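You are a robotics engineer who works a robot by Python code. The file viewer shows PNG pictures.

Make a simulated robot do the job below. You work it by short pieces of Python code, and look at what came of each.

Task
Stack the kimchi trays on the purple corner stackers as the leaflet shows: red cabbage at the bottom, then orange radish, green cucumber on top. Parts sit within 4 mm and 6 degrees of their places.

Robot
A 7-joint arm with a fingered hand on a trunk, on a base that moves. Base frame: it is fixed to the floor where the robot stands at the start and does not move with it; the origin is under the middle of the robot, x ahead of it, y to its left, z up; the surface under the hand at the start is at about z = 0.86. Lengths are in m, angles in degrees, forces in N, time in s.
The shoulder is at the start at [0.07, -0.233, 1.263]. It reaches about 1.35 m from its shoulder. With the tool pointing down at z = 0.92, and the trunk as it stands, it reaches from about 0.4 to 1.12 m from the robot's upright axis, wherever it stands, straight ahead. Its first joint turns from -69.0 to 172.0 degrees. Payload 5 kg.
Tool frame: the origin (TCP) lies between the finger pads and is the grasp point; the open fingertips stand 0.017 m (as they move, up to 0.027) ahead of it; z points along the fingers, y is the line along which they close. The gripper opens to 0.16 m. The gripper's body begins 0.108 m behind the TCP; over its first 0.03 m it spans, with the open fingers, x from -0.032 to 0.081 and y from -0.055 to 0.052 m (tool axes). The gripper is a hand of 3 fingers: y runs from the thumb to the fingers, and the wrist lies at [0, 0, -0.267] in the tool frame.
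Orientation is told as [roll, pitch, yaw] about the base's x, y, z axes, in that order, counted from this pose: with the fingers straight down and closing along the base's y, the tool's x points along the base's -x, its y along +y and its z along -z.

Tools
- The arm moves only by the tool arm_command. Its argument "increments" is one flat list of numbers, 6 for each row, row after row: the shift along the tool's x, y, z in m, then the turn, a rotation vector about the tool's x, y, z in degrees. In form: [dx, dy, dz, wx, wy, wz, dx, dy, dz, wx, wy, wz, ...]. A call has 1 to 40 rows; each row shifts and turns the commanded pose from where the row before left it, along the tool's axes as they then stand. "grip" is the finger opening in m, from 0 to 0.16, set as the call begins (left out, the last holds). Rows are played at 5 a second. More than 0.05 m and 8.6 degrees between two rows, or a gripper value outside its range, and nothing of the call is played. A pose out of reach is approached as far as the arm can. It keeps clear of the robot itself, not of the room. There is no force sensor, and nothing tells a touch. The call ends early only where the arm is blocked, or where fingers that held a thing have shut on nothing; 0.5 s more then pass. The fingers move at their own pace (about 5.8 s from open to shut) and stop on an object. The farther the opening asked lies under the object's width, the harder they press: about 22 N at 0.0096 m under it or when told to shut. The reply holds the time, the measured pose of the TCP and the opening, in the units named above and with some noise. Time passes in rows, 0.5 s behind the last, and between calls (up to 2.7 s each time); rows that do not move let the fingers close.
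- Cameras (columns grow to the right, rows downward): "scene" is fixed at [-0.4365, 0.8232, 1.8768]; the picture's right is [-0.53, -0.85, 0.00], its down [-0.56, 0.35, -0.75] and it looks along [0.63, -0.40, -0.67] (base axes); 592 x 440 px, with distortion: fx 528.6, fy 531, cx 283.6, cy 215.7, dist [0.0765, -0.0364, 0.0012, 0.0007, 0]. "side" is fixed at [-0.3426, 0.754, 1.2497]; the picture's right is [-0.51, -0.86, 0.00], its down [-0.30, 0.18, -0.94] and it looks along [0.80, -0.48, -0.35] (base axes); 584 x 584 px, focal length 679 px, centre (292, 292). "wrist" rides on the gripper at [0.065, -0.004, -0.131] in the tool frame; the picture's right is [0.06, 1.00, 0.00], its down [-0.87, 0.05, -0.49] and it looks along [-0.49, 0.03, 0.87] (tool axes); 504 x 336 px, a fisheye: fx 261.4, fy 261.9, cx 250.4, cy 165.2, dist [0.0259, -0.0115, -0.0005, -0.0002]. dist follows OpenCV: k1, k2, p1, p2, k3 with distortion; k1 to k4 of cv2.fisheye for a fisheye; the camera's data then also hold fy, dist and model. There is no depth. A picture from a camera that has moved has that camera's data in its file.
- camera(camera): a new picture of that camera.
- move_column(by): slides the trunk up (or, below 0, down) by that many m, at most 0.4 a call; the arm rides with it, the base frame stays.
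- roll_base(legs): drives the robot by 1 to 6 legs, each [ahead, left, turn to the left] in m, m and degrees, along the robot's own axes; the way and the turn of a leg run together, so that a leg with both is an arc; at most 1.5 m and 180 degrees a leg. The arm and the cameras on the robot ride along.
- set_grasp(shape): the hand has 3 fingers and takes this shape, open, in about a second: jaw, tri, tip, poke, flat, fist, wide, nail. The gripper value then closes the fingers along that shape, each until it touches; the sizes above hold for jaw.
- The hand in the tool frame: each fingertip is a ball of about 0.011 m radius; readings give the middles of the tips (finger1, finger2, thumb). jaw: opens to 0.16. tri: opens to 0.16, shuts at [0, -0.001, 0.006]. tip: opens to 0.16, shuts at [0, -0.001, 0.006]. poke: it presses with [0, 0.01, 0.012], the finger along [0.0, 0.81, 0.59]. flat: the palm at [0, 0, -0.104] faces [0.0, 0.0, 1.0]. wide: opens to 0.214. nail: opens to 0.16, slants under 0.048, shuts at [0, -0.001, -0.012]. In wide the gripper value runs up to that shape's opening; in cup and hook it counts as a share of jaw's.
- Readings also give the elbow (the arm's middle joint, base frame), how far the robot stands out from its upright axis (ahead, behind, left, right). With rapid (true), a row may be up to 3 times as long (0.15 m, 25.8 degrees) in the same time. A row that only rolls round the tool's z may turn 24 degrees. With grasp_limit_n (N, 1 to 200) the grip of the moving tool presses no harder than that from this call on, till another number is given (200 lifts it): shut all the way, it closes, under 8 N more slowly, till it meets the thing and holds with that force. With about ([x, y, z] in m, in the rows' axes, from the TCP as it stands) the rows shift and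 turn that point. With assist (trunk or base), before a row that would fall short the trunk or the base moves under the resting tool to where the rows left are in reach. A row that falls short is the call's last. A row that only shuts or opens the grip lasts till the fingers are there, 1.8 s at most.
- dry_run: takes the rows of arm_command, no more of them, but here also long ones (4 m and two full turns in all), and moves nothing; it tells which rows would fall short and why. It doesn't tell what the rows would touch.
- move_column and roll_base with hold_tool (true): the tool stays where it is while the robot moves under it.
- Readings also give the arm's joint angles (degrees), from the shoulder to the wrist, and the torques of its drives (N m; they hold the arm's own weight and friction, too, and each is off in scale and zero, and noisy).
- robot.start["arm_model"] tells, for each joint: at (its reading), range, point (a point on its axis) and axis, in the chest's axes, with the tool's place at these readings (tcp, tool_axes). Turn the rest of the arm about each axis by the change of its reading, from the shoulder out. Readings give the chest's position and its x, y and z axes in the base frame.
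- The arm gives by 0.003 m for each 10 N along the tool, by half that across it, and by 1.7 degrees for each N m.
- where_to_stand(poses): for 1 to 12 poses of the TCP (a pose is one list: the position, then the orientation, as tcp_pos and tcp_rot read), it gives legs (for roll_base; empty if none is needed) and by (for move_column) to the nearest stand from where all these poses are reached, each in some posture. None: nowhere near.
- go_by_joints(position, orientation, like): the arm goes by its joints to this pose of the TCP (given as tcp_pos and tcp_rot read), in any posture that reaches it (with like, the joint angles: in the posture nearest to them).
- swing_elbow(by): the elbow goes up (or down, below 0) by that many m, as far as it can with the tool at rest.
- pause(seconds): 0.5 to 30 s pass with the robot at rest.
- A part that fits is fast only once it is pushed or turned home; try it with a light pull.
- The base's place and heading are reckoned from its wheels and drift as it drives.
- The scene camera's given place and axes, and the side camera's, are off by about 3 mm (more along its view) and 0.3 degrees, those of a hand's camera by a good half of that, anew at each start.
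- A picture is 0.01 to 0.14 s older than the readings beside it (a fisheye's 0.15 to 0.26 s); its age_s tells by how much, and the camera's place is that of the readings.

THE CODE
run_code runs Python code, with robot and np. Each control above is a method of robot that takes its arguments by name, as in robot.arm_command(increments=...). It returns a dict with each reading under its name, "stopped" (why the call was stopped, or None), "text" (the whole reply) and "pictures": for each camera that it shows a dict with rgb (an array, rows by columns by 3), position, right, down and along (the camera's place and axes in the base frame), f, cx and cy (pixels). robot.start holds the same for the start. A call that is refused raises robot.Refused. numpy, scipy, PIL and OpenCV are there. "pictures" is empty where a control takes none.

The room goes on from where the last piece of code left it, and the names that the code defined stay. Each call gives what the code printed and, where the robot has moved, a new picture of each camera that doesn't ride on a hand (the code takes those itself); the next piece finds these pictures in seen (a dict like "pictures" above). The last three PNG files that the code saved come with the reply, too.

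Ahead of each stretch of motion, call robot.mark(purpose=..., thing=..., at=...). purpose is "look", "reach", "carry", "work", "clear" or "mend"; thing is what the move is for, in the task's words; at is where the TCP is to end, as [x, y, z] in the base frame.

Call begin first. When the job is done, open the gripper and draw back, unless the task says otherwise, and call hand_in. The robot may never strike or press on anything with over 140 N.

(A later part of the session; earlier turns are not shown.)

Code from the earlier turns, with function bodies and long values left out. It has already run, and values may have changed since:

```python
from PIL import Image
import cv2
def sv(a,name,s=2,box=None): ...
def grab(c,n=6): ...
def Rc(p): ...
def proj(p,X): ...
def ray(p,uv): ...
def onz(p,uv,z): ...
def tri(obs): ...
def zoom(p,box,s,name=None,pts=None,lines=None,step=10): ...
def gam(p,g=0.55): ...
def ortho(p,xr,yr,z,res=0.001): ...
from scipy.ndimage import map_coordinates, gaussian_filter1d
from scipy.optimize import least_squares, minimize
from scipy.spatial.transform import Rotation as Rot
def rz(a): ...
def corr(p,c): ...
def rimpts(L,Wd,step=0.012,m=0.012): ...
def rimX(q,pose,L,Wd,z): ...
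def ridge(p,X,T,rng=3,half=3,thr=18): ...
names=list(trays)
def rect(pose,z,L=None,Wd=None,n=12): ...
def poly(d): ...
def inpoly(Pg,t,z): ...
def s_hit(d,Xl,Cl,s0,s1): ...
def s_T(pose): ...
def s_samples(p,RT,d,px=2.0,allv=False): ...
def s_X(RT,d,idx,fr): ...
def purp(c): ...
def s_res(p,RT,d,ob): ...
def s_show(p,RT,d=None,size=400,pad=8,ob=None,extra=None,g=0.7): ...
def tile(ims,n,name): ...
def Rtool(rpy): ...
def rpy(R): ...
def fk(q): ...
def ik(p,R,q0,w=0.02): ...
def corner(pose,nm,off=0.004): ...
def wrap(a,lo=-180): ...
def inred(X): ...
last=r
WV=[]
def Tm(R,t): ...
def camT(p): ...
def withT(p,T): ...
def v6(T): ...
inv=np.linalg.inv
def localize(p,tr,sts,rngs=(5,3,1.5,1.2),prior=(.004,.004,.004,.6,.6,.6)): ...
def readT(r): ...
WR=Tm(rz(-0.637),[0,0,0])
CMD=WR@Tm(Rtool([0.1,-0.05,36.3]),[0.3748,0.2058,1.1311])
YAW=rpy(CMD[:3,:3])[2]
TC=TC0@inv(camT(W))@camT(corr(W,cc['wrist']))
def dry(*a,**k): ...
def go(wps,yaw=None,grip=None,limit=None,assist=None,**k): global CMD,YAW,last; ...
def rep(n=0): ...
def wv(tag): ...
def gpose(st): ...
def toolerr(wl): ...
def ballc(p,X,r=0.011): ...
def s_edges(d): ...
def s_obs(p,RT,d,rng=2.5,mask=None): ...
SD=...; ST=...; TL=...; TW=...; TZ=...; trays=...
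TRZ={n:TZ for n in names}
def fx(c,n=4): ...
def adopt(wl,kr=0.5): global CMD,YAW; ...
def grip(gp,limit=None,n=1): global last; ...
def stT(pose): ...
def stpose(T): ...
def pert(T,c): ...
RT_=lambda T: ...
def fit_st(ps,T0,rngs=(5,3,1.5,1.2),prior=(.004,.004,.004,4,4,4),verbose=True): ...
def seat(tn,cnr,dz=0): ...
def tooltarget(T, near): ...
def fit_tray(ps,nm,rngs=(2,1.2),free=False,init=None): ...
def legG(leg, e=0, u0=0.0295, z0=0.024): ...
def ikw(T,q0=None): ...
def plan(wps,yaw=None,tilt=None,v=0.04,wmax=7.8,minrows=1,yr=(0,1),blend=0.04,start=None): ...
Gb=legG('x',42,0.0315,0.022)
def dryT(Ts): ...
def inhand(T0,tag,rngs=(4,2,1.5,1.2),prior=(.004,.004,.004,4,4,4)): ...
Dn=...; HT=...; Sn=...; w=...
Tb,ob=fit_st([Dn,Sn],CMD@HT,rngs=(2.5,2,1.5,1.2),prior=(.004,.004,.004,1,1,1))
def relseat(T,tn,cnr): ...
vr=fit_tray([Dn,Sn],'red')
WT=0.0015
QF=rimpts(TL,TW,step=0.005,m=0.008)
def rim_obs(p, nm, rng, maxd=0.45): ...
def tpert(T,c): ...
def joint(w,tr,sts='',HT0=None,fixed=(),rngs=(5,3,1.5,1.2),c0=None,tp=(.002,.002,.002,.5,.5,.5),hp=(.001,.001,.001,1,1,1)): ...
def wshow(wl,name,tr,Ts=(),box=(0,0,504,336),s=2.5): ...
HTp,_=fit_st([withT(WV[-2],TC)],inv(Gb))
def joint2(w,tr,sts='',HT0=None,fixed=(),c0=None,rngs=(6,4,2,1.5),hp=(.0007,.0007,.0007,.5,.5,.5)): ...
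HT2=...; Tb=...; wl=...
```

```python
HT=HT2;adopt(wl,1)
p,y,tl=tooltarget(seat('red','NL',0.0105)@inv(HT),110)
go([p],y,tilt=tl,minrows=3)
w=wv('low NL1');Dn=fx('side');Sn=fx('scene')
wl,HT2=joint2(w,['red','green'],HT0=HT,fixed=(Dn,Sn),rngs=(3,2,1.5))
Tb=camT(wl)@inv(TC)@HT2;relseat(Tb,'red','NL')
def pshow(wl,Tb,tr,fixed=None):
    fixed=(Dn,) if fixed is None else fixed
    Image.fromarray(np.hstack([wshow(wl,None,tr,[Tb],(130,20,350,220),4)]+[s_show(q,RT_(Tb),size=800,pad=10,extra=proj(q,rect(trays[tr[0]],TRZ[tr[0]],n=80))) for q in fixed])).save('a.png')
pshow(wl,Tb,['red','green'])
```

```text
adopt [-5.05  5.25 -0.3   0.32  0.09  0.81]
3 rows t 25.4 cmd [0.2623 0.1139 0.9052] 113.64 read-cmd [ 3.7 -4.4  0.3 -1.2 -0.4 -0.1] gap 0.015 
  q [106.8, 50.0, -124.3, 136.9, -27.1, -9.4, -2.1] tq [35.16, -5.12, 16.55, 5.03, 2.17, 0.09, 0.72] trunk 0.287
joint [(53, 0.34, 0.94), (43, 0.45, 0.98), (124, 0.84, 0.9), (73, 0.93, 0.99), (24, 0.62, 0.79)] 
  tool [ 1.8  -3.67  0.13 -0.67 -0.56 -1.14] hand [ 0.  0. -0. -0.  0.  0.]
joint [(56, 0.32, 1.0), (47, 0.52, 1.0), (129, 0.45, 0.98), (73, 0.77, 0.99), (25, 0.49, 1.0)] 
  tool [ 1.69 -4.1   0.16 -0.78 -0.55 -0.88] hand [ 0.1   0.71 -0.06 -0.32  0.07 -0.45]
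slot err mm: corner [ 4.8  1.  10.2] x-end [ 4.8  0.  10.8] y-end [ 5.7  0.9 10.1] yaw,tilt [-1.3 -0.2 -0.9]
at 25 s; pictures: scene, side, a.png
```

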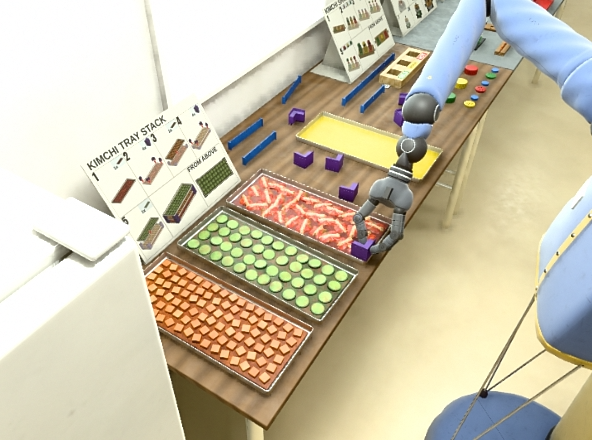

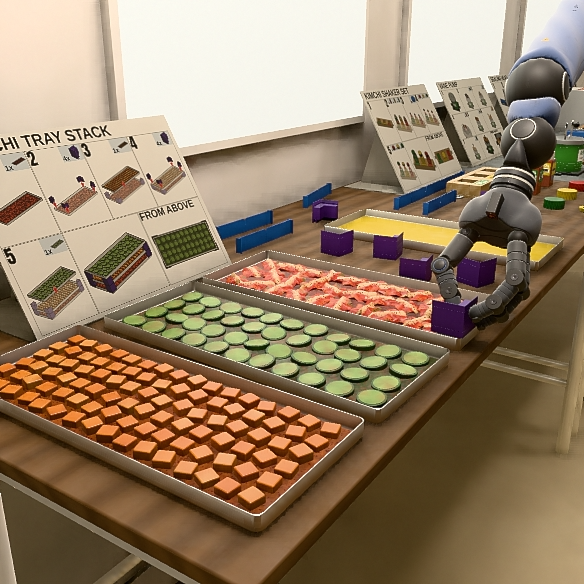

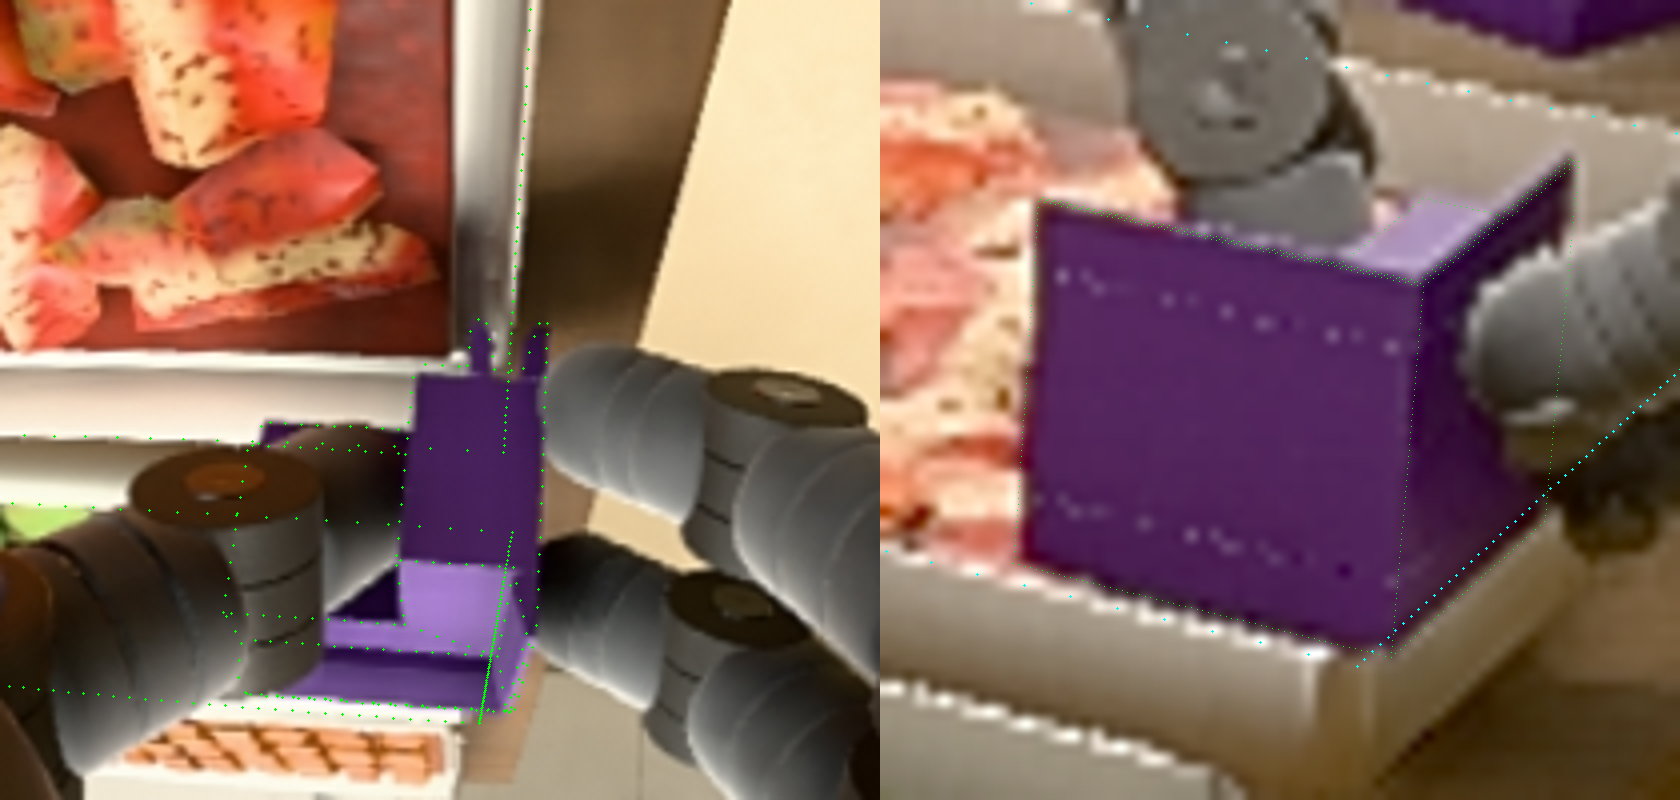

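```python
ps=[robot.camera(camera='wrist')['pictures']['wrist'] for _ in range(4)];print([q['age_s'] for q in ps],[q['age_s'] for q in WV],Dn['age_s'],Sn['age_s'])
w2=wv('low NL1 again');Dn=fx('side');Sn=fx('scene')
print(np.abs(w2['rgb'].astype(float)-w['rgb']).mean(),[round(np.abs(q['rgb'].astype(float)-w2['rgb']).mean(),2) for q in ps])
g=lambda q:q['rgb'][10:100,20:240].astype(np.float32).mean(2)
print(cv2.phaseCorrelate(g(w),g(w2)))
wl,HT2=joint2(w2,['red','green'],HT0=HT,fixed=(Dn,Sn),rngs=(3,2,1.5))
Tb=camT(wl)@inv(TC)@HT2;relseat(Tb,'red','NL')
Tf,ob=fit_st([Dn,Sn],Tb,rngs=(1.5,1.2),prior=(.004,.004,.004,1,1,1));relseat(Tf,'red','NL')
```

```text
[0.222, 0.222, 0.222, 0.222] [0.213, 0.215, 0.229, 0.235, 0.219, 0.229, 0.223, 0.242, 0.222] 0.04 0.014
2.500797193877551 [np.float64(5.37), np.float64(1.72), np.float64(3.35), np.float64(6.48)]
((0.5071648259294506, 0.002531678894349909), 0.9998142747525816)
joint [(53, 0.3, 0.91), (43, 0.43, 0.98), (124, 0.84, 0.9), (73, 0.82, 0.99), (25, 0.62, 0.84)] 
  tool [ 1.82 -3.66  0.13 -0.68 -0.57 -1.16] hand [ 0.  0. -0. -0.  0.  0.]
joint [(56, 0.31, 0.98), (46, 0.49, 1.0), (131, 0.44, 0.98), (73, 0.76, 0.99), (26, 0.27, 1.0)] 
  tool [ 1.71 -4.08  0.17 -0.8  -0.57 -0.9 ] hand [ 0.12  0.68 -0.06 -0.28  0.06 -0.43]
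slot err mm: corner [ 4.8  1.  10.2] x-end [ 4.8  0.1 10.8] y-end [ 5.7  1.  10.1] yaw,tilt [-1.3 -0.1 -0.9]
fit n [73, 27] med 0.2 d [ 1.43  0.85 -0.84  0.09  0.54  0.76] sd [0.81 0.38 0.49 0.44 0.61 0.61]
slot err mm: corner [6.2 1.7 9.5] x-end [6.2 1.3 9.7] y-end [6.5 1.7 9.5] yaw,tilt [-0.6 -0.  -0.4]
at 25 s; pictures: none, as the robot has not moved
```

```python
def go(wps,yaw=None,grip=None,limit=None,assist=None,settle=1,**k):
    global CMD,YAW,last
    rows,Ts,y=plan(wps,yaw,**k);kw={}
    rows=np.vstack([rows,np.zeros((settle,6))])
    if grip is not None: kw['grip']=grip
    if limit is not None: kw['grasp_limit_n']=limit
    if assist: kw['assist']=assist
    for i in range(0,len(rows),40):
        last=robot.arm_command(increments=rows[i:i+40].ravel().tolist(),**kw)
        if last['stopped']: print(last['text']);CMD=WR@readT(last);YAW=tooltarget(CMD,YAW)[1];raise RuntimeError('stopped')
    CMD=Ts[-1];YAW=y;rep(len(rows))
def setcmd(T):
    global CMD,YAW
    CMD=T.copy();YAW=tooltarget(CMD,YAW)[1]
Te=seat('red','NL')@stT([.0057,.0014,.0097,-.9,0,-.6]);HT=HT2;setcmd(Te@inv(HT))
p,y,tl=tooltarget(seat('red','NL',0.0095)@inv(HT),110)
go([p],y,tilt=tl,minrows=2)
w=wv('low NL1b');Dn=fx('side');Sn=fx('scene')
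wl,HT2=joint2(w,['red','green'],HT0=HT,fixed=(Dn,Sn),rngs=(3,2,1.5))
Tb=camT(wl)@inv(TC)@HT2;relseat(Tb,'red','NL');pshow(wl,Tb,['red','green'])
```

```text
3 rows t 26.4 cmd [0.2618 0.1137 0.9042] 114.17 read-cmd [ 2.3 -1.   1.7 -0.5  0.1  0. ] gap 0.015 
  q [106.8, 49.5, -125.1, 136.7, -25.6, -9.3, -2.9] tq [32.49, -3.75, 17.04, 4.84, 2.02, 0.1, 0.72] trunk 0.287
joint [(55, 0.26, 0.98), (40, 0.48, 1.0), (133, 0.5, 0.98), (70, 0.44, 0.96), (28, 0.29, 0.79)] 
  tool [ 0.06 -0.11  0.16 -0.21  0.27 -0.17] hand [ 0. -0. -0. -0.  0. -0.]
joint [(54, 0.25, 1.0), (41, 0.48, 1.0), (132, 0.47, 0.99), (70, 0.28, 0.96), (28, 0.25, 0.82)] 
  tool [ 0.12 -0.17  0.21 -0.21  0.25 -0.22] hand [-0.12 -0.04 -0.03 -0.24  0.08 -0.12]
slot err mm: corner [ 0.1 -0.1  9.7] x-end [ 0.1 -0.4  9.7] y-end [ 0.3 -0.1  9.3] yaw,tilt [-0.3 -0.6 -0. ]
at 26 s; pictures: scene, side, a.png
```

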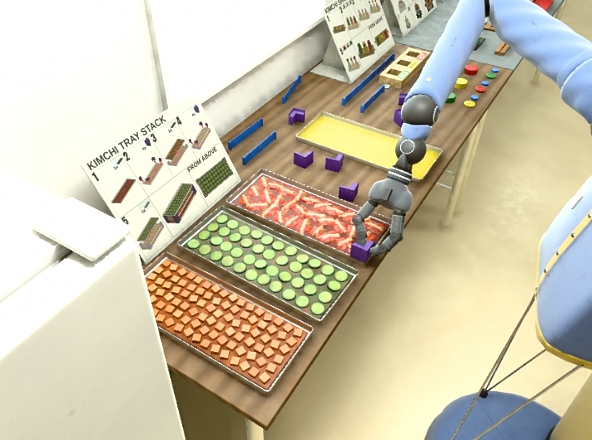

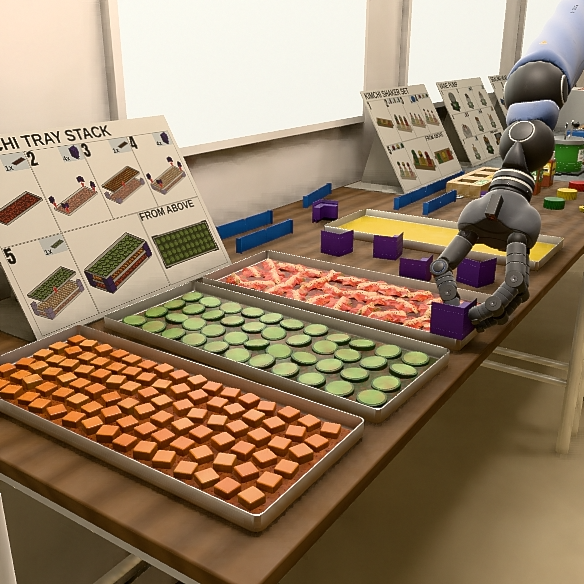

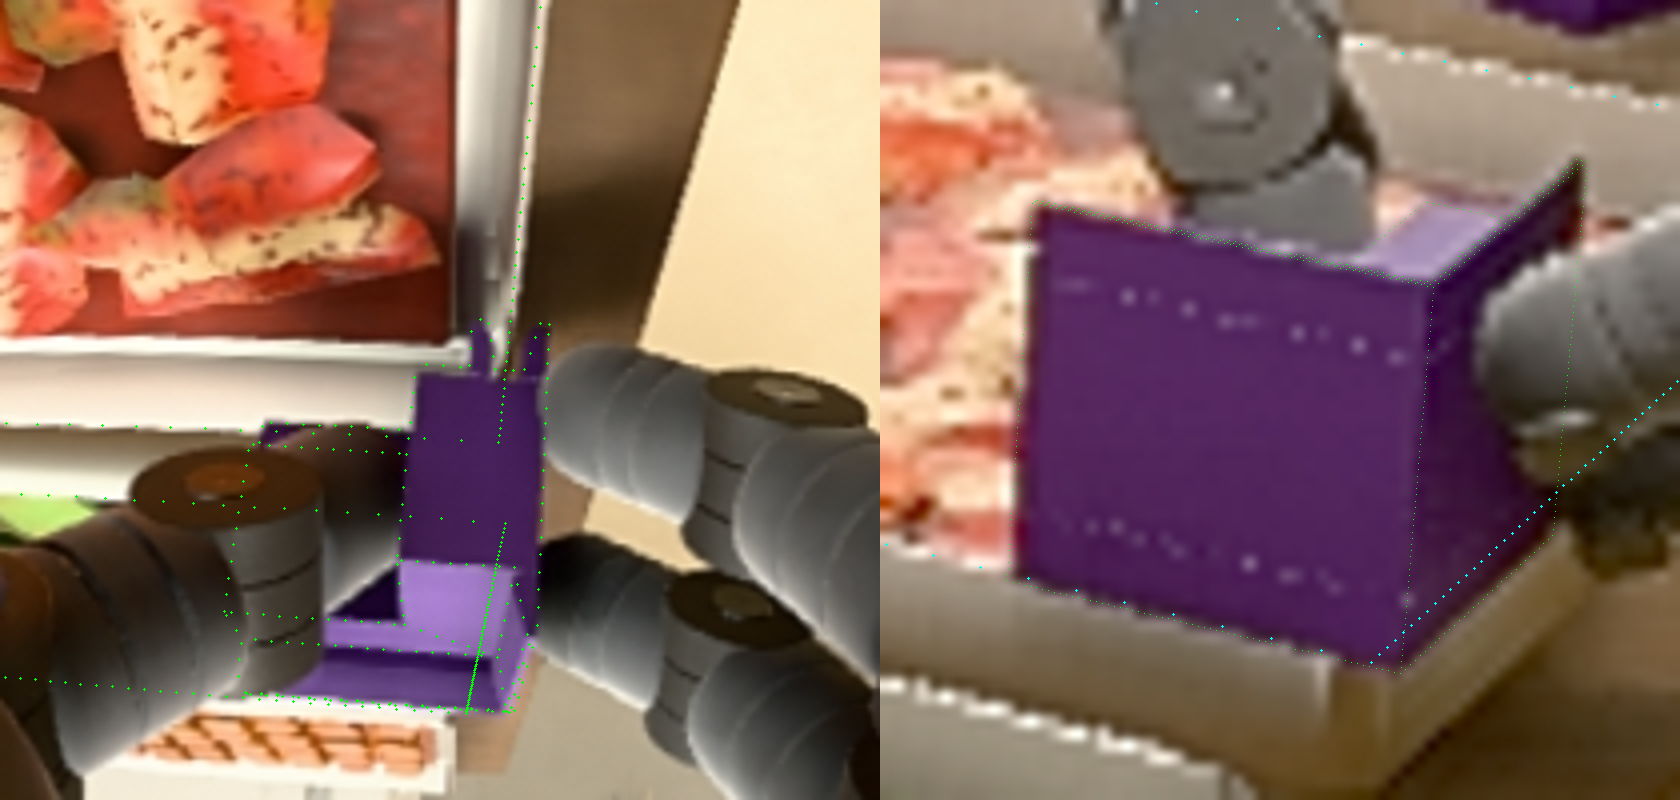

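```python
robot.mark(purpose='work',thing='purple corner stacker onto the red tray',at=(CMD[:3,3]-[0,0,.0115]).tolist())
go([CMD[:3,3]-[0,0,.0115]],minrows=4)
w=wv('seat NL1');Dn=fx('side');Sn=fx('scene')
wl,HT2=joint2(w,['red','green'],HT0=HT,fixed=(Dn,Sn),rngs=(3,2,1.5),hp=(.002,.002,.002,2,2,2))
Tb=camT(wl)@inv(TC)@HT2;relseat(Tb,'red','NL');pshow(wl,Tb,['red','green']);print(last['fingertips'])
```

```text
5 rows t 27.7 cmd [0.2618 0.1137 0.8927] 114.17 read-cmd [ 1.4 -1.8  1.3 -0.4  0.3  0.1] gap 0.015 
  q [105.4, 49.5, -125.3, 136.1, -25.0, -9.7, -4.2] tq [34.06, -4.95, 14.48, 4.74, 1.28, 0.01, 0.8] trunk 0.287
joint [(48, 0.42, 1.0), (61, 0.89, 0.84), (119, 1.5, 0.73), (70, 0.58, 0.97), (29, 0.49, 0.83)] 
  tool [ 0.67 -1.07  1.8  -1.32 -0.42 -0.12] hand [-0. -0.  0.  0.  0. -0.]
joint [(49, 0.55, 1.0), (53, 0.79, 0.96), (123, 0.39, 0.99), (70, 0.51, 1.0), (26, 0.28, 0.92)] 
  tool [ 0.65 -0.78  1.55 -1.26 -0.51 -0.28] hand [-0.5  -0.28  0.48  0.68  0.33 -0.39]
slot err mm: corner [ 0.8  0.5 -0.7] x-end [ 0.8  0.1 -0. ] y-end [ 1.3  0.5 -0.3] yaw,tilt [-0.7  0.6 -1. ]
[[0.0148, 0.0179, 0.0054], [-0.0151, 0.017, 0.0062], [0.0002, -0.0195, 0.0042]]
at 28 s; pictures: scene, side, a.png
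```

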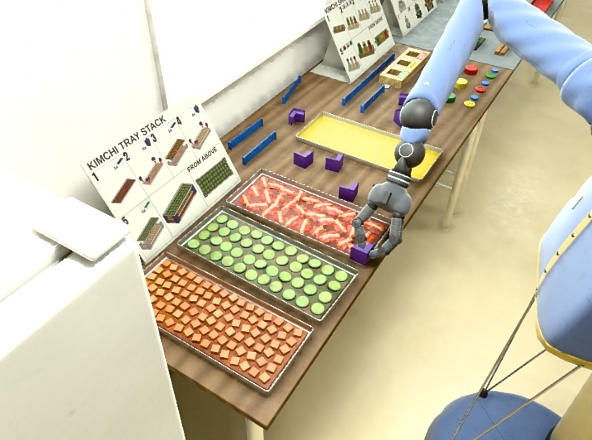

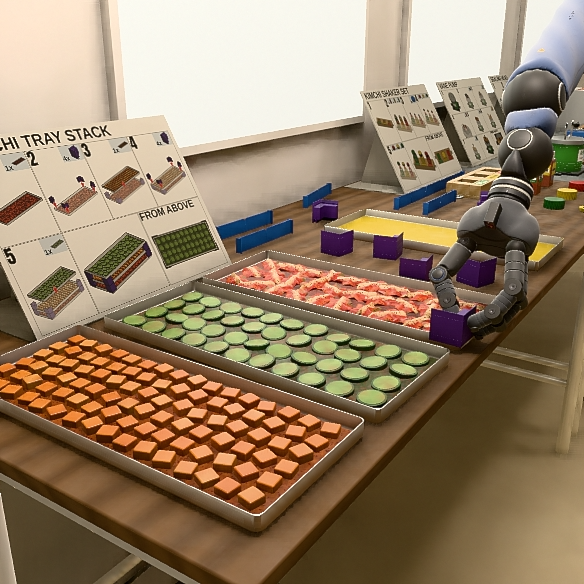

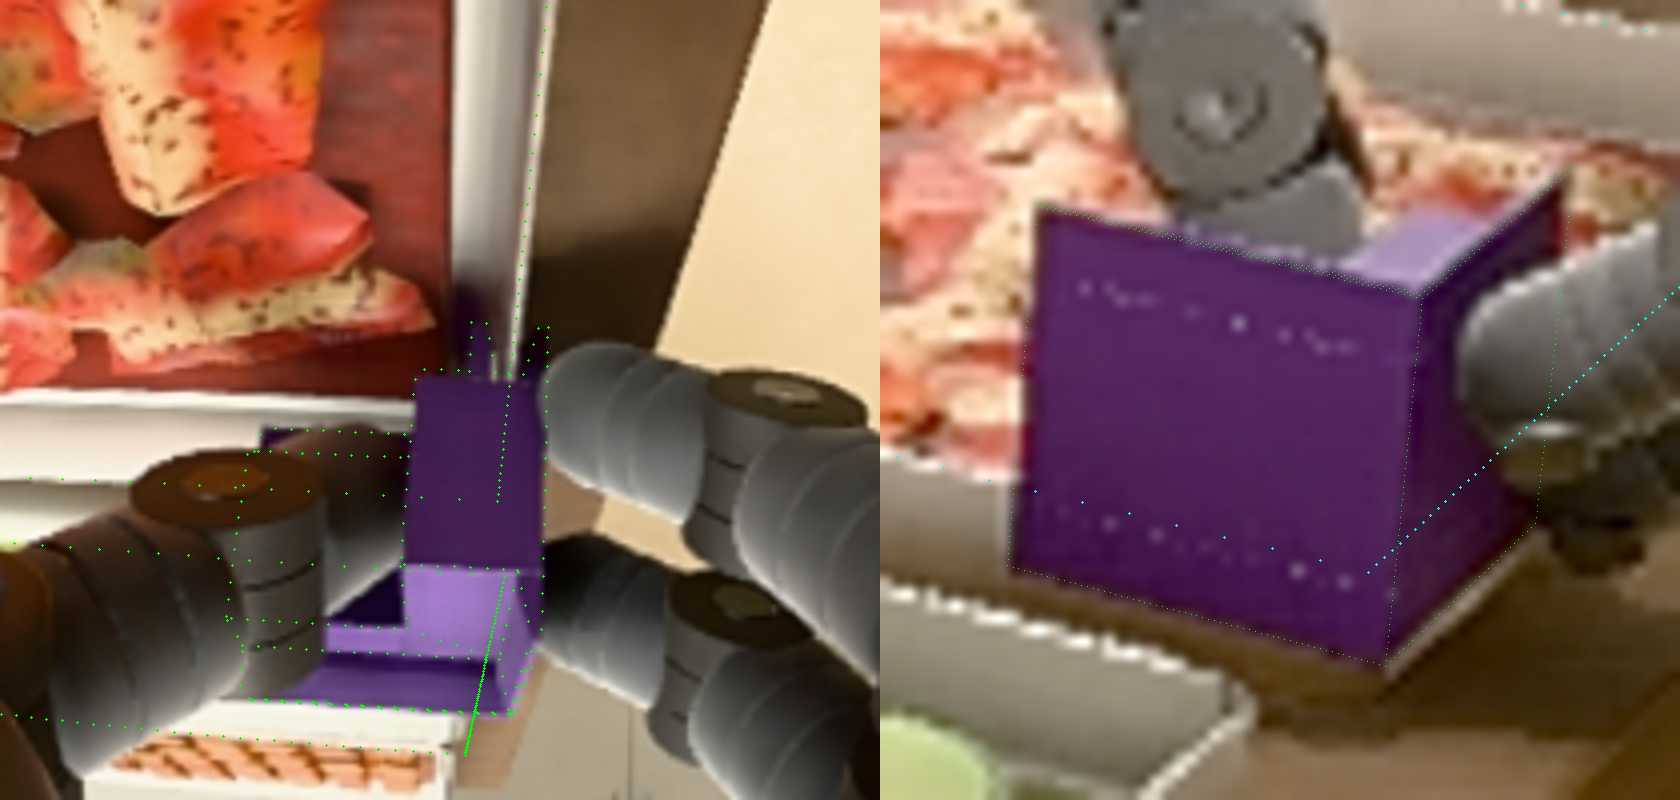

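```python
ST['b']=stpose(seat('red','NL'))
GX=legG('x',0,0.0295,0.025);GY=legG('y',0,0.0295,0.025)
def release(gp=0.034):
    robot.mark(purpose='clear',thing='purple corner stacker',at=(CMD[:3,3]+[0,0,.05]).tolist());grip(gp)
def hover(k,G,near,via,**kw):
    Tg=stT(ST[k])@G;p,y,tl=tooltarget(Tg,near);wps=via+[p+[0,0,0.052]]
    assert dry(wps,y,tilt=tl,**kw)
    robot.mark(purpose='reach',thing='purple corner stacker',at=p.tolist())
    go(wps,y,tilt=tl,**kw)
release()
hover('e',GX,97,[CMD[:3,3]+[0.004,-0.008,0.07]],yr=(.15,1),blend=0.035)
w=wv('hover e');Dn=fx('side');Sn=fx('scene')
vr=fit_tray([Dn,Sn],'red')
Tf,ob=fit_st([Dn,Sn],stT(ST['b']),rngs=(1.5,1.2),prior=(.004,.004,.004,1,1,1));relseat(Tf,'red','NL')
wl,_=joint2(w,['red'],'de');Te,ob=fit_st([wl],stT(ST['e']),rngs=(1.5,1.2),prior=(.003,.003,1e-5,.01,.01,3))
wshow(wl,'a.png',['red'],[Te,stT(ST['d']),Tf]);tile([s_show(q,RT_(Tf),size=500,pad=10) for q in (Dn,Sn)],2,'b.png')
```

```text
1 rows t 28.9 cmd [0.2618 0.1137 0.8927] 114.17 read-cmd [ 2.7 -0.2  0.1 -0.6  0.1  0. ] gap 0.0329 
  q [105.4, 49.4, -125.3, 136.1, -25.0, -9.8, -4.2] tq [35.7, -4.83, 16.27, 4.93, 2.12, 0.11, 0.75] trunk 0.287
None [[0.0152, 0.0266, 0.006], [-0.0151, 0.0269, 0.0074], [0.0005, -0.0297, 0.0051]]
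11 rows: every row is in reach
12 rows t 31.5 cmd [ 0.4295 -0.0978  0.9405] 96.93 read-cmd [ 2.7  0.7  3.5 -0.2  0.1  0.2] gap 0.033 
  q [123.2, 51.8, -126.1, 131.7, -70.7, 8.9, 13.5] tq [34.44, -13.97, 15.69, -0.11, -0.33, -0.02, 0.75] trunk 0.287
tray red [ 0.4934  0.1471 24.6717  0.8772  0.     -0.    ] n [89, 91] med 0.1 inl 1.0
fit n [81, 29] med 0.18 d [ 1.15  0.55 -0.98  0.42  0.34  0.33] sd [1.   0.41 0.5  0.4  0.46 0.43]
slot err mm: corner [ 1.   0.7 -1. ] x-end [ 1.   0.9 -1.2] y-end [ 0.8  0.7 -0.7] yaw,tilt [0.3 0.4 0.3]
joint [(61, 0.29, 0.98), (49, 0.39, 1.0), (137, 0.37, 1.0)] 
  tool [0.23 3.73 4.48 0.14 0.56 0.4 ] hand [0. 0. 0. 0. 0. 0.]
fit n [138] med 0.19 d [ 0.03 -0.06  0.   -0.    0.    0.21] sd [0.06 0.06 0.01 0.01 0.01 0.19]
at 32 s; pictures: scene, side, a.png, b.png
```

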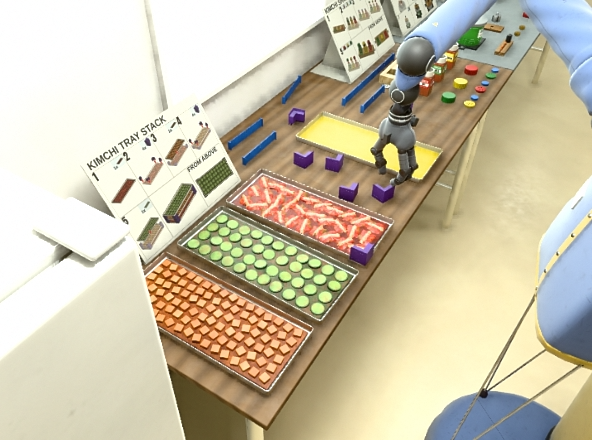

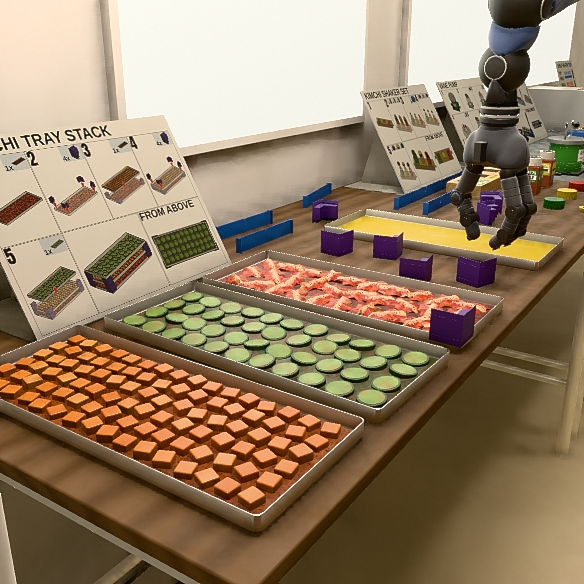

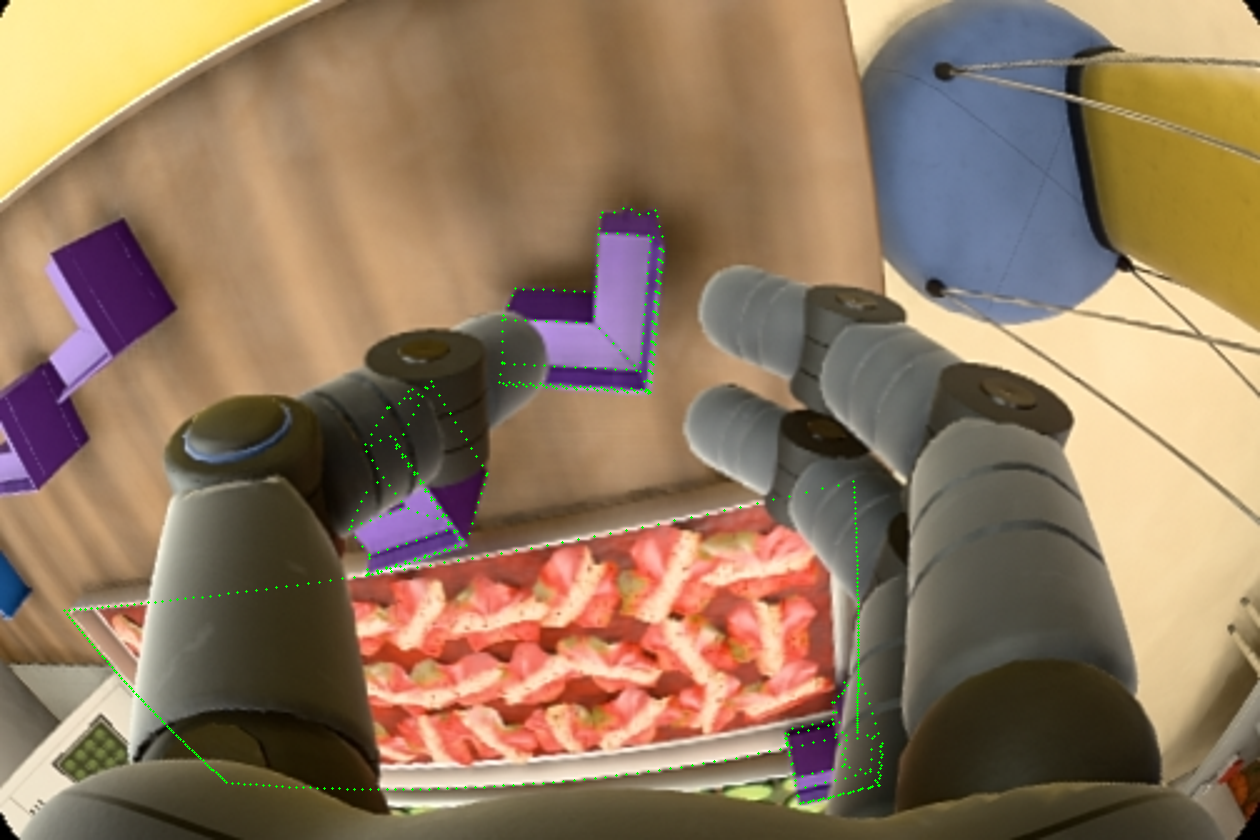

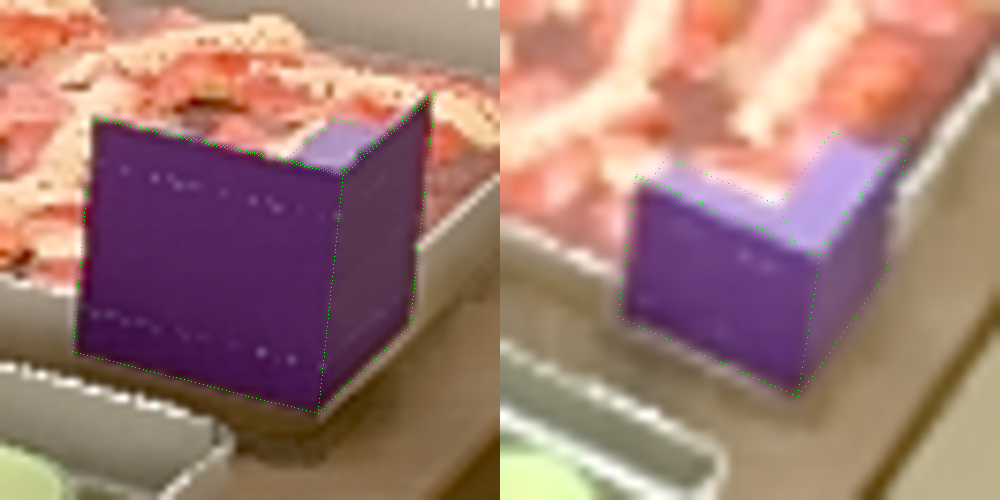

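```python
def pick(Ts,G,leg):
    global HT
    Tg=Ts@G;p,y,tl=tooltarget(Tg,YAW);u=Ts[:3,0 if leg=='x' else 1]
    go([p+u*0.003+[0,0,0.022],p],y,tilt=tl,v=0.018,yr=(0,.5),settle=0)
    grip(0.006,7)
    w,HT,im=inhand(inv(G),'grip',rngs=(3,2,1.5,1.2),prior=(.003,.003,.001,2,2,2));return im
adopt(wl,0.7)
im=pick(Te,GX,'x')
robot.mark(purpose='carry',thing='purple corner stacker',at=(seat('red','FL')@inv(HT))[:3,3].tolist())
go([CMD[:3,3]+[0,0,0.012]],minrows=3,settle=0)
w,HT,im2=inhand(HT,'lift',rngs=(2,1.5,1.2),prior=(.003,.003,.001,2,2,2));print(last['fingertips'])
tile([im,im2],2,'a.png')
```

```text
adopt [0.23 3.73 4.48 0.14 0.56 0.4 ]
6 rows t 33.0 cmd [ 0.4295 -0.0979  0.8885] 97.14 read-cmd [ 3.6 -2.5 -3.  -0.8 -0.3  0. ] gap 0.033 
  q [117.8, 51.2, -128.1, 131.0, -68.2, 2.6, 13.0] tq [35.83, -10.77, 15.77, 1.85, -0.26, 0.0, 0.71] trunk 0.287
1 rows t 33.8 cmd [ 0.4295 -0.0979  0.8885] 97.14 read-cmd [ 3.8 -2.5 -2.7 -0.8 -0.4  0. ] gap 0.0163 
  q [117.9, 51.3, -128.1, 131.1, -68.2, 2.5, 13.0] tq [34.88, -11.8, 15.63, 1.11, -0.3, -0.04, 0.74] trunk 0.287
None [[0.015, 0.0183, 0.0057], [-0.0145, 0.0171, 0.0067], [-0.0003, -0.0193, 0.0044]]
fit n [88] med 0.18 d [-1.01  1.45  1.16  0.33 -2.03 -1.54] sd [0.33 0.08 0.43 0.57 1.76 0.17]
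3 rows t 34.7 cmd [ 0.4295 -0.0979  0.9005] 97.14 read-cmd [ 5.  -4.3 -1.  -0.8 -0.3  0. ] gap 0.0162 
  q [118.9, 51.6, -127.5, 131.3, -69.0, 3.8, 13.0] tq [34.32, -11.85, 15.56, 0.59, -0.46, 0.07, 0.74] trunk 0.287
fit n [79] med 0.16 d [-0.49  0.36  1.59 -1.29 -3.26 -1.29] sd [0.45 0.08 0.51 0.52 1.29 0.16]
[[0.015, 0.0183, 0.0057], [-0.0145, 0.0171, 0.0067], [-0.0003, -0.0193, 0.0044]]
at 35 s; pictures: scene, side, a.png
```

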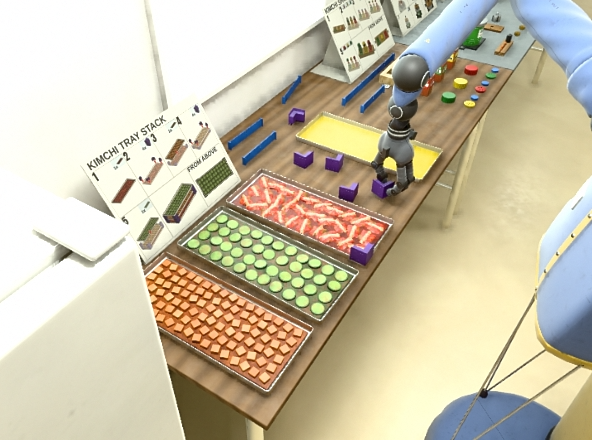

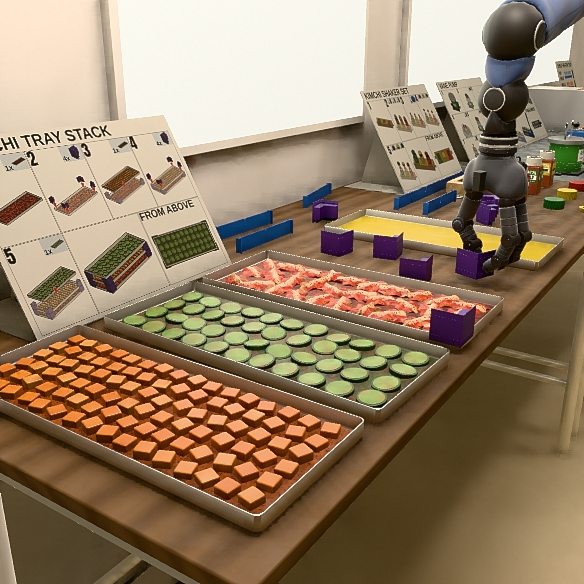

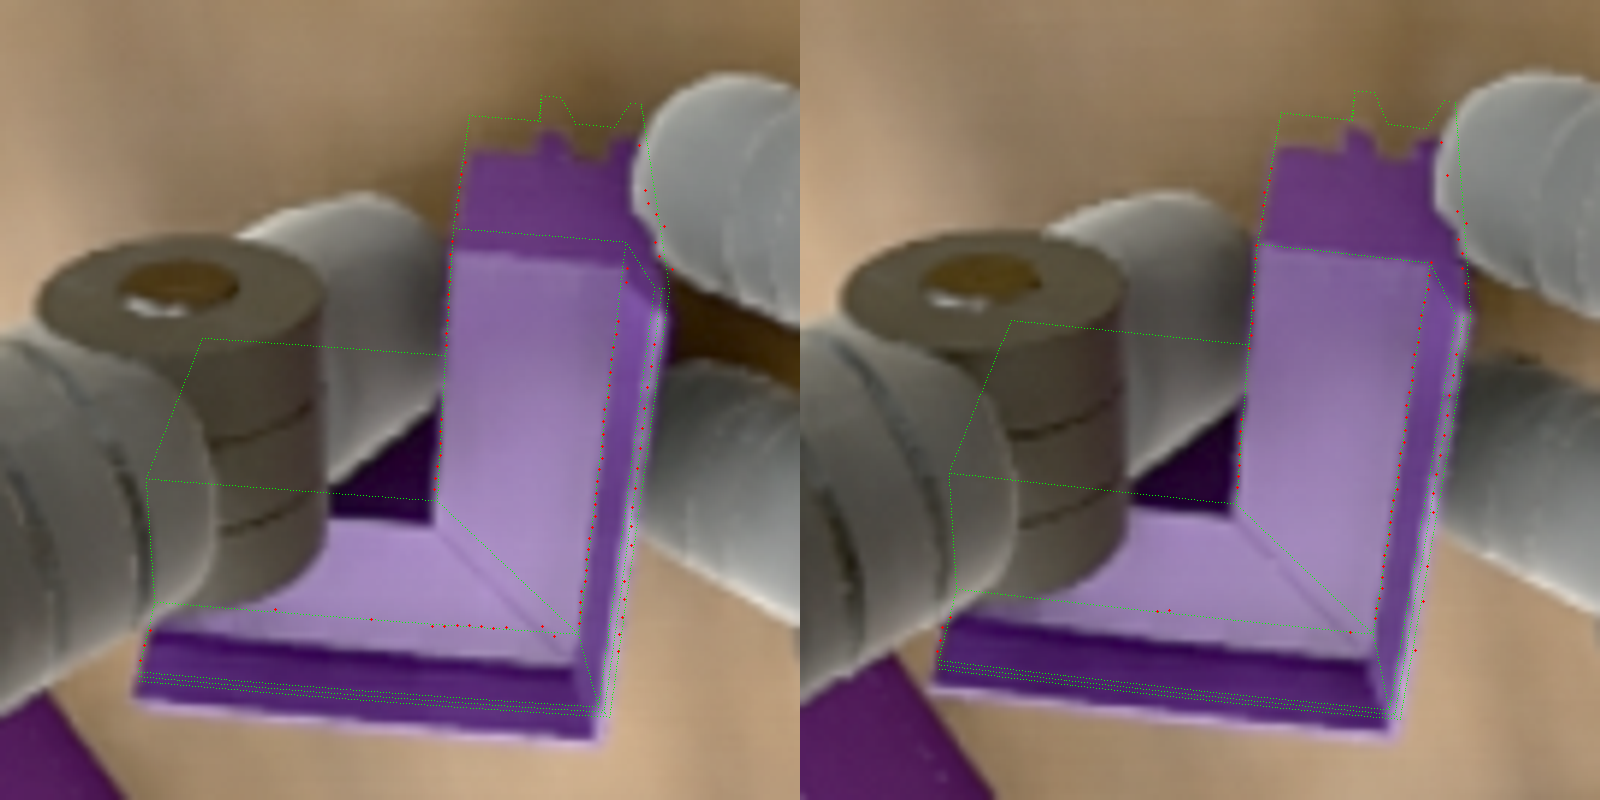

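```python
def coarse(p,T0,axes,span=0.005,n=11):
    # shift that best lays the outline on the picture
    best=None
    for a in np.linspace(-span,span,n):
        c=np.zeros(6);c[axes]=a;ob=s_obs(p,RT_(pert(T0,c)),SD,2.0);sc=len(ob[0])
        if best is None or sc>best[0]: best=(sc,c)
    return pert(T0,best[1])
ims=[]
for q in WV[-2:]:
    wt=withT(q,TC);T0=pert(inv(GX),np.array([-.003,.0014,0,0,0,-1.5]));T,ob=fit_st([wt],T0,rngs=(3,2,1.5,1.2),prior=(.003,.003,.001,2,2,2));ims.append(s_show(wt,RT_(T),size=700,ob=ob[0],pad=15))
HT=T;tile(ims,2,'a.png')
print([(inv(HT)@np.r_[x,1])[:3] for x in last['fingertips']])
def shift(a,b,box):
    g=lambda q:q['rgb'][box[1]:box[3],box[0]:box[2]].astype(np.float32).mean(2)
    return cv2.findTransformECC(g(a),g(b),np.eye(2,3,dtype=np.float32),cv2.MOTION_TRANSLATION)[1][:,2]
print(shift(WV[-2],WV[-1],(225,140,258,215)))
```

```text
fit n [163] med 0.2 d [-0.53  0.28  2.66  0.22  1.07 -0.52] sd [0.15 0.06 0.23 0.28 0.27 0.14]
fit n [156] med 0.19 d [-0.34  0.69  4.1   0.06  1.1  -1.61] sd [0.16 0.06 0.25 0.28 0.28 0.15]
[array([ 0.0494, -0.0097,  0.0214]), array([ 0.0199, -0.0101,  0.0198]), array([0.0321, 0.0271, 0.0223])]
[-0.9681  1.2459]
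at 35 s; pictures: a.png
```

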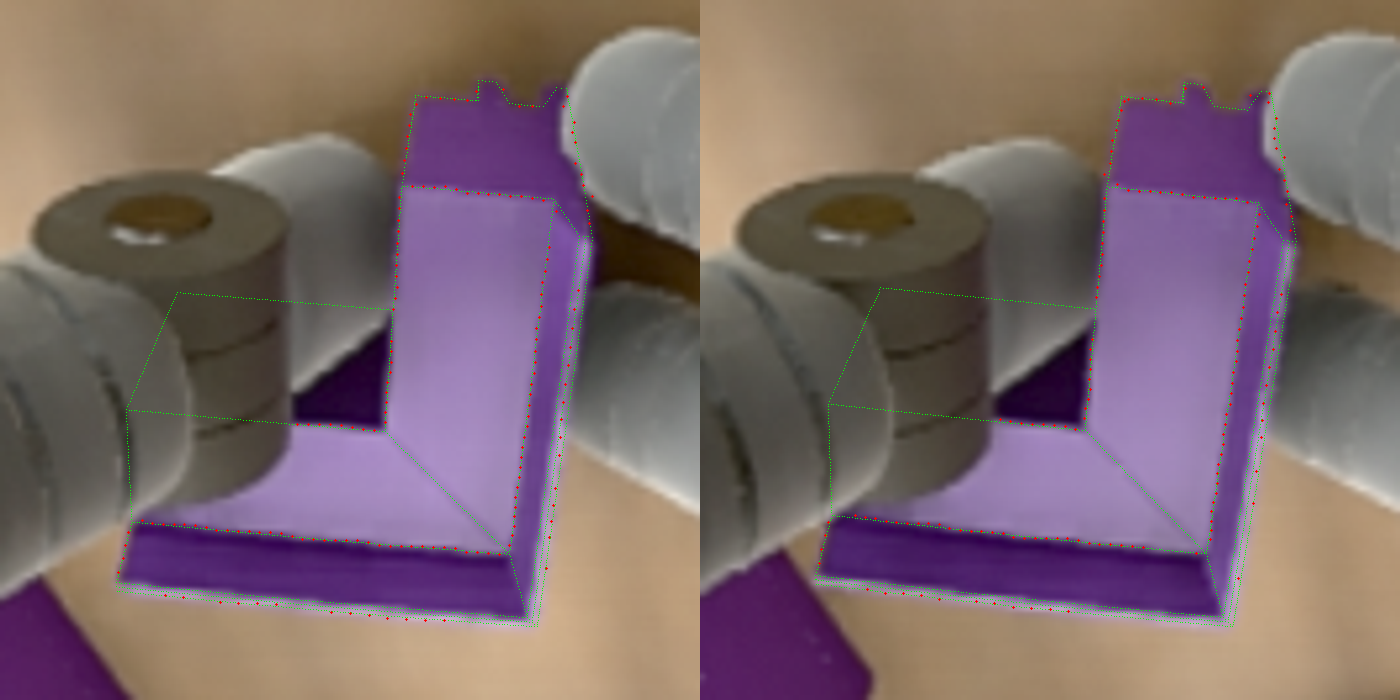

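```python
last=robot.pause(seconds=1.2);rep();print(last['fingertips'])
w,HT,im=inhand(HT,'lift2',rngs=(2,1.5,1.2),prior=(.003,.003,.001,2,2,2))
print(shift(WV[-2],WV[-1],(225,140,258,215)))
Dn=fx('side');Sn=fx('scene')
wl,HT2=joint2(w,['red'],'acd',HT0=HT,fixed=(Dn,Sn),hp=(.001,.001,.001,.5,.5,.5));Tb=camT(wl)@inv(TC)@HT2;print(stpose(Tb),stpose(Te))
wshow(wl,'a.png',['red'],[Tb,stT(ST['d']),stT(ST['c'])])
```

```text
0 rows t 35.9 cmd [ 0.4295 -0.0979  0.9005] 97.14 read-cmd [ 4.9 -4.5 -1.4 -0.8 -0.4  0.2] gap 0.0162 
  q [118.9, 51.6, -127.5, 131.2, -69.0, 3.8, 13.0] tq [35.16, -11.49, 15.87, 0.94, -0.37, 0.01, 0.75] trunk 0.287
[[0.015, 0.0183, 0.0057], [-0.0145, 0.0171, 0.0067], [-0.0003, -0.0193, 0.0044]]
fit n [168] med 0.2 d [ 0.08 -0.03  0.23 -0.34  0.14  0.01] sd [0.15 0.06 0.24 0.24 0.26 0.15]
[-0.0186 -0.0247]
joint [(48, 0.31, 1.0), (21, 0.81, 1.0), (92, 0.38, 0.98), (51, 0.43, 1.0), (166, 0.33, 0.99), (60, 0.72, 0.92), (18, 0.27, 0.94)] 
  tool [ 2.23 -3.81 -2.21 -0.91 -0.59 -0.21] hand [-0.  0.  0.  0.  0.  0.]
joint [(49, 0.26, 1.0), (21, 0.79, 1.0), (90, 0.41, 0.99), (51, 0.41, 1.0), (168, 0.34, 0.99), (60, 0.7, 0.95), (18, 0.36, 0.94)] 
  tool [ 2.25 -3.89 -2.07 -0.94 -0.58 -0.19] hand [-0.13 -0.02 -0.18  0.01  0.1   0.07]
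[  0.4217  -0.0688   0.8719 -86.0703   0.3738  -0.2006] [  0.4169  -0.0697   0.858  -82.8638   0.0004   0.0001]
at 36 s; pictures: scene, side, a.png
```

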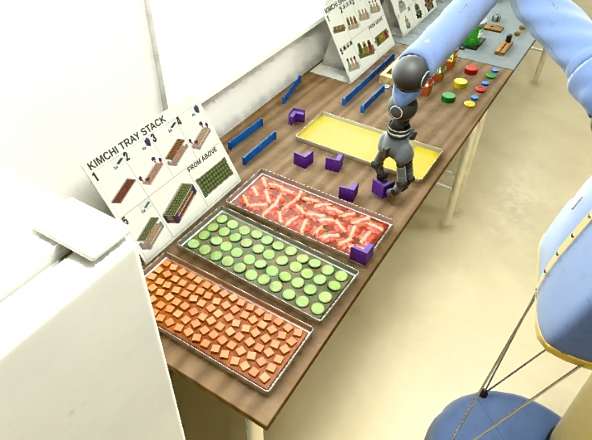

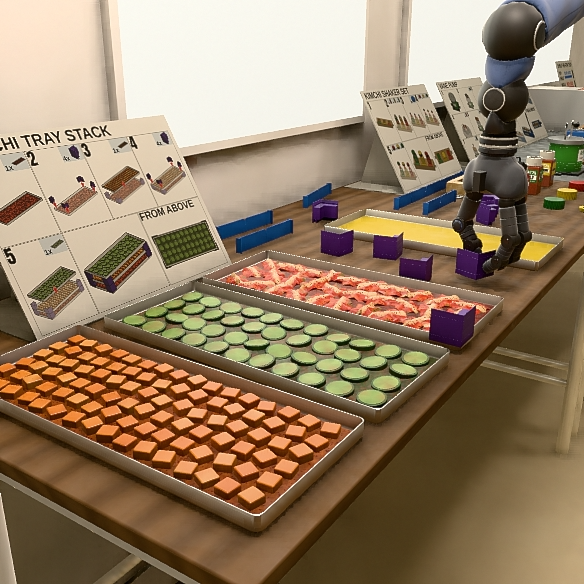

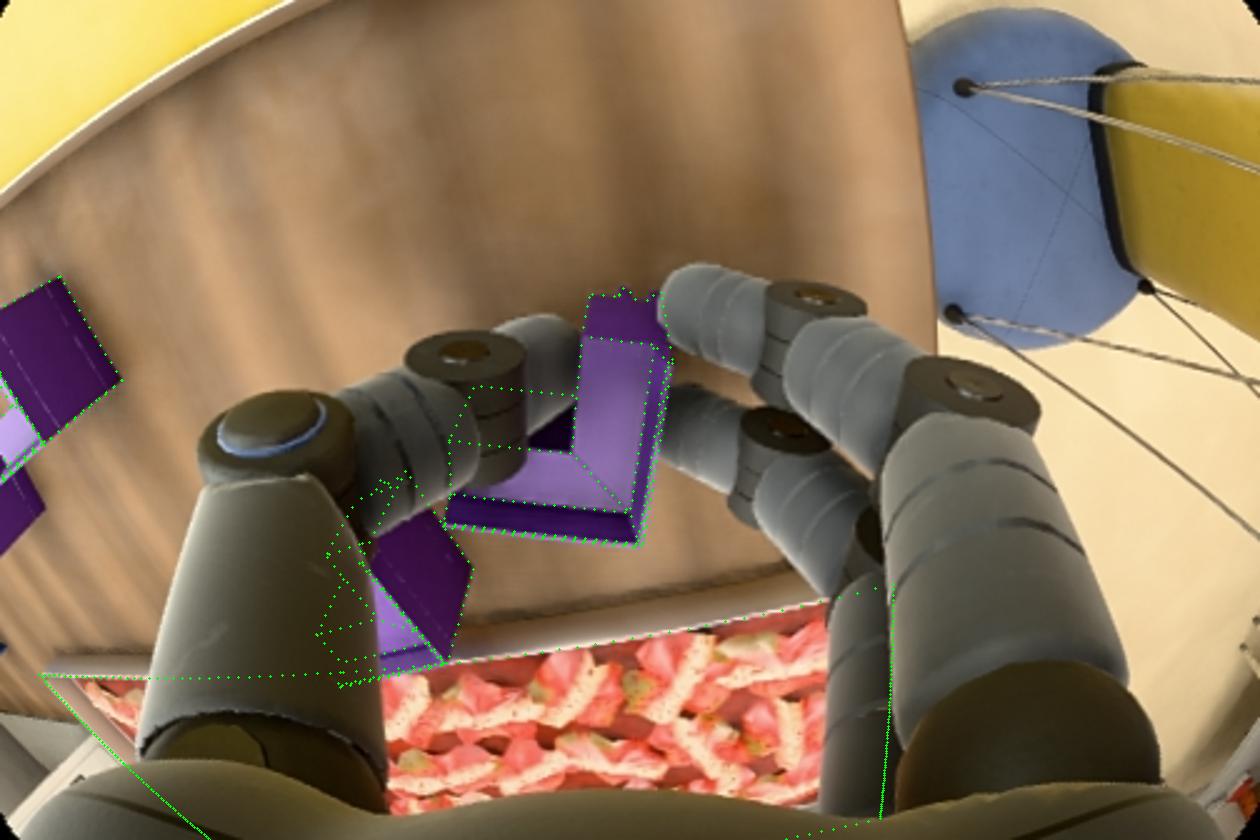

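```python
HT=HT2;adopt(wl,1)
c_=np.array([.4,0,0]);WR=Tm(rz(-.2),c_-rz(-.2)@c_+[-.002,0,-.0003])@WR
SD['Hs']=0.0085
def carry(tn,cnr,near,zc,dz=0.0155,via=(),**kw):
    p,y,tl=tooltarget(seat(tn,cnr,dz)@inv(HT),near)
    wps=[np.r_[CMD[:2,3],zc]]+list(via)+[np.r_[p[:2],max(zc,p[2]+.025)],p];kw={**dict(yr=(.1,.85),blend=0.035),**kw}
    assert dry(wps,y,tilt=tl,**kw)
    robot.mark(purpose='carry',thing='purple corner stacker',at=(p-[0,0,dz]).tolist())
    go(wps,y,tilt=tl,settle=3,**kw)
def measure(tn,cnr,tr,sts='',hp=(.0007,.0007,.0007,.5,.5,.5),usefix=True,rngs=(5,3,2,1.5)):
    global w,Dn,Sn,wl,HT2,Tb
    w=wv(tn+cnr);Dn=fx('side');Sn=fx('scene')
    wl,HT2=joint2(w,tr,sts,HT0=HT,fixed=(Dn,Sn) if usefix else (),rngs=rngs,hp=hp)
    Tb=camT(wl)@inv(TC)@HT2;relseat(Tb,tn,cnr)
    Image.fromarray(np.hstack([wshow(wl,None,tr,[Tb],s=2.5),s_show(Dn,RT_(Tb),size=840,pad=10,extra=proj(Dn,rect(trays[tn],TRZ[tn],n=80)))[:,120:720]])).save('a.png')
carry('red','FL',25,0.96)
measure('red','FL',['red','green'])
```

```text
adopt [ 2.25 -3.89 -2.07 -0.94 -0.58 -0.19]
16 rows: every row is in reach
19 rows t 40.4 cmd [0.6352 0.3126 0.9109] 27.67 read-cmd [-2.   0.2  2.5  0.1  0.2 -0.1] gap 0.0162 
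  q [104.1, 10.7, -120.8, 61.0, -72.3, 26.4, 58.2] tq [62.35, 1.67, 14.36, -5.03, -0.38, 0.15, 0.72] trunk 0.287
joint [(58, 0.24, 1.0), (31, 0.23, 0.97), (144, 0.5, 0.98), (25, 0.47, 1.0), (2, 0.41, 1.0)] 
  tool [-1.4  -0.81  1.29  0.22  0.15  0.05] hand [-0. -0.  0.  0. -0. -0.]
joint [(58, 0.25, 1.0), (30, 0.24, 1.0), (139, 0.2, 1.0), (24, 0.3, 1.0), (2, 0.49, 1.0)] 
  tool [-1.44 -0.84  1.32  0.24  0.12  0.05] hand [-0.17 -0.21 -0.27 -0.01 -0.63  0.38]
slot err mm: corner [ 1.9 -0.3 16.4] x-end [ 1.9  0.  16.9] y-end [ 1.6 -0.3 16.3] yaw,tilt [ 0.4 -0.3 -0.6]
at 40 s; pictures: scene, side, a.png
```

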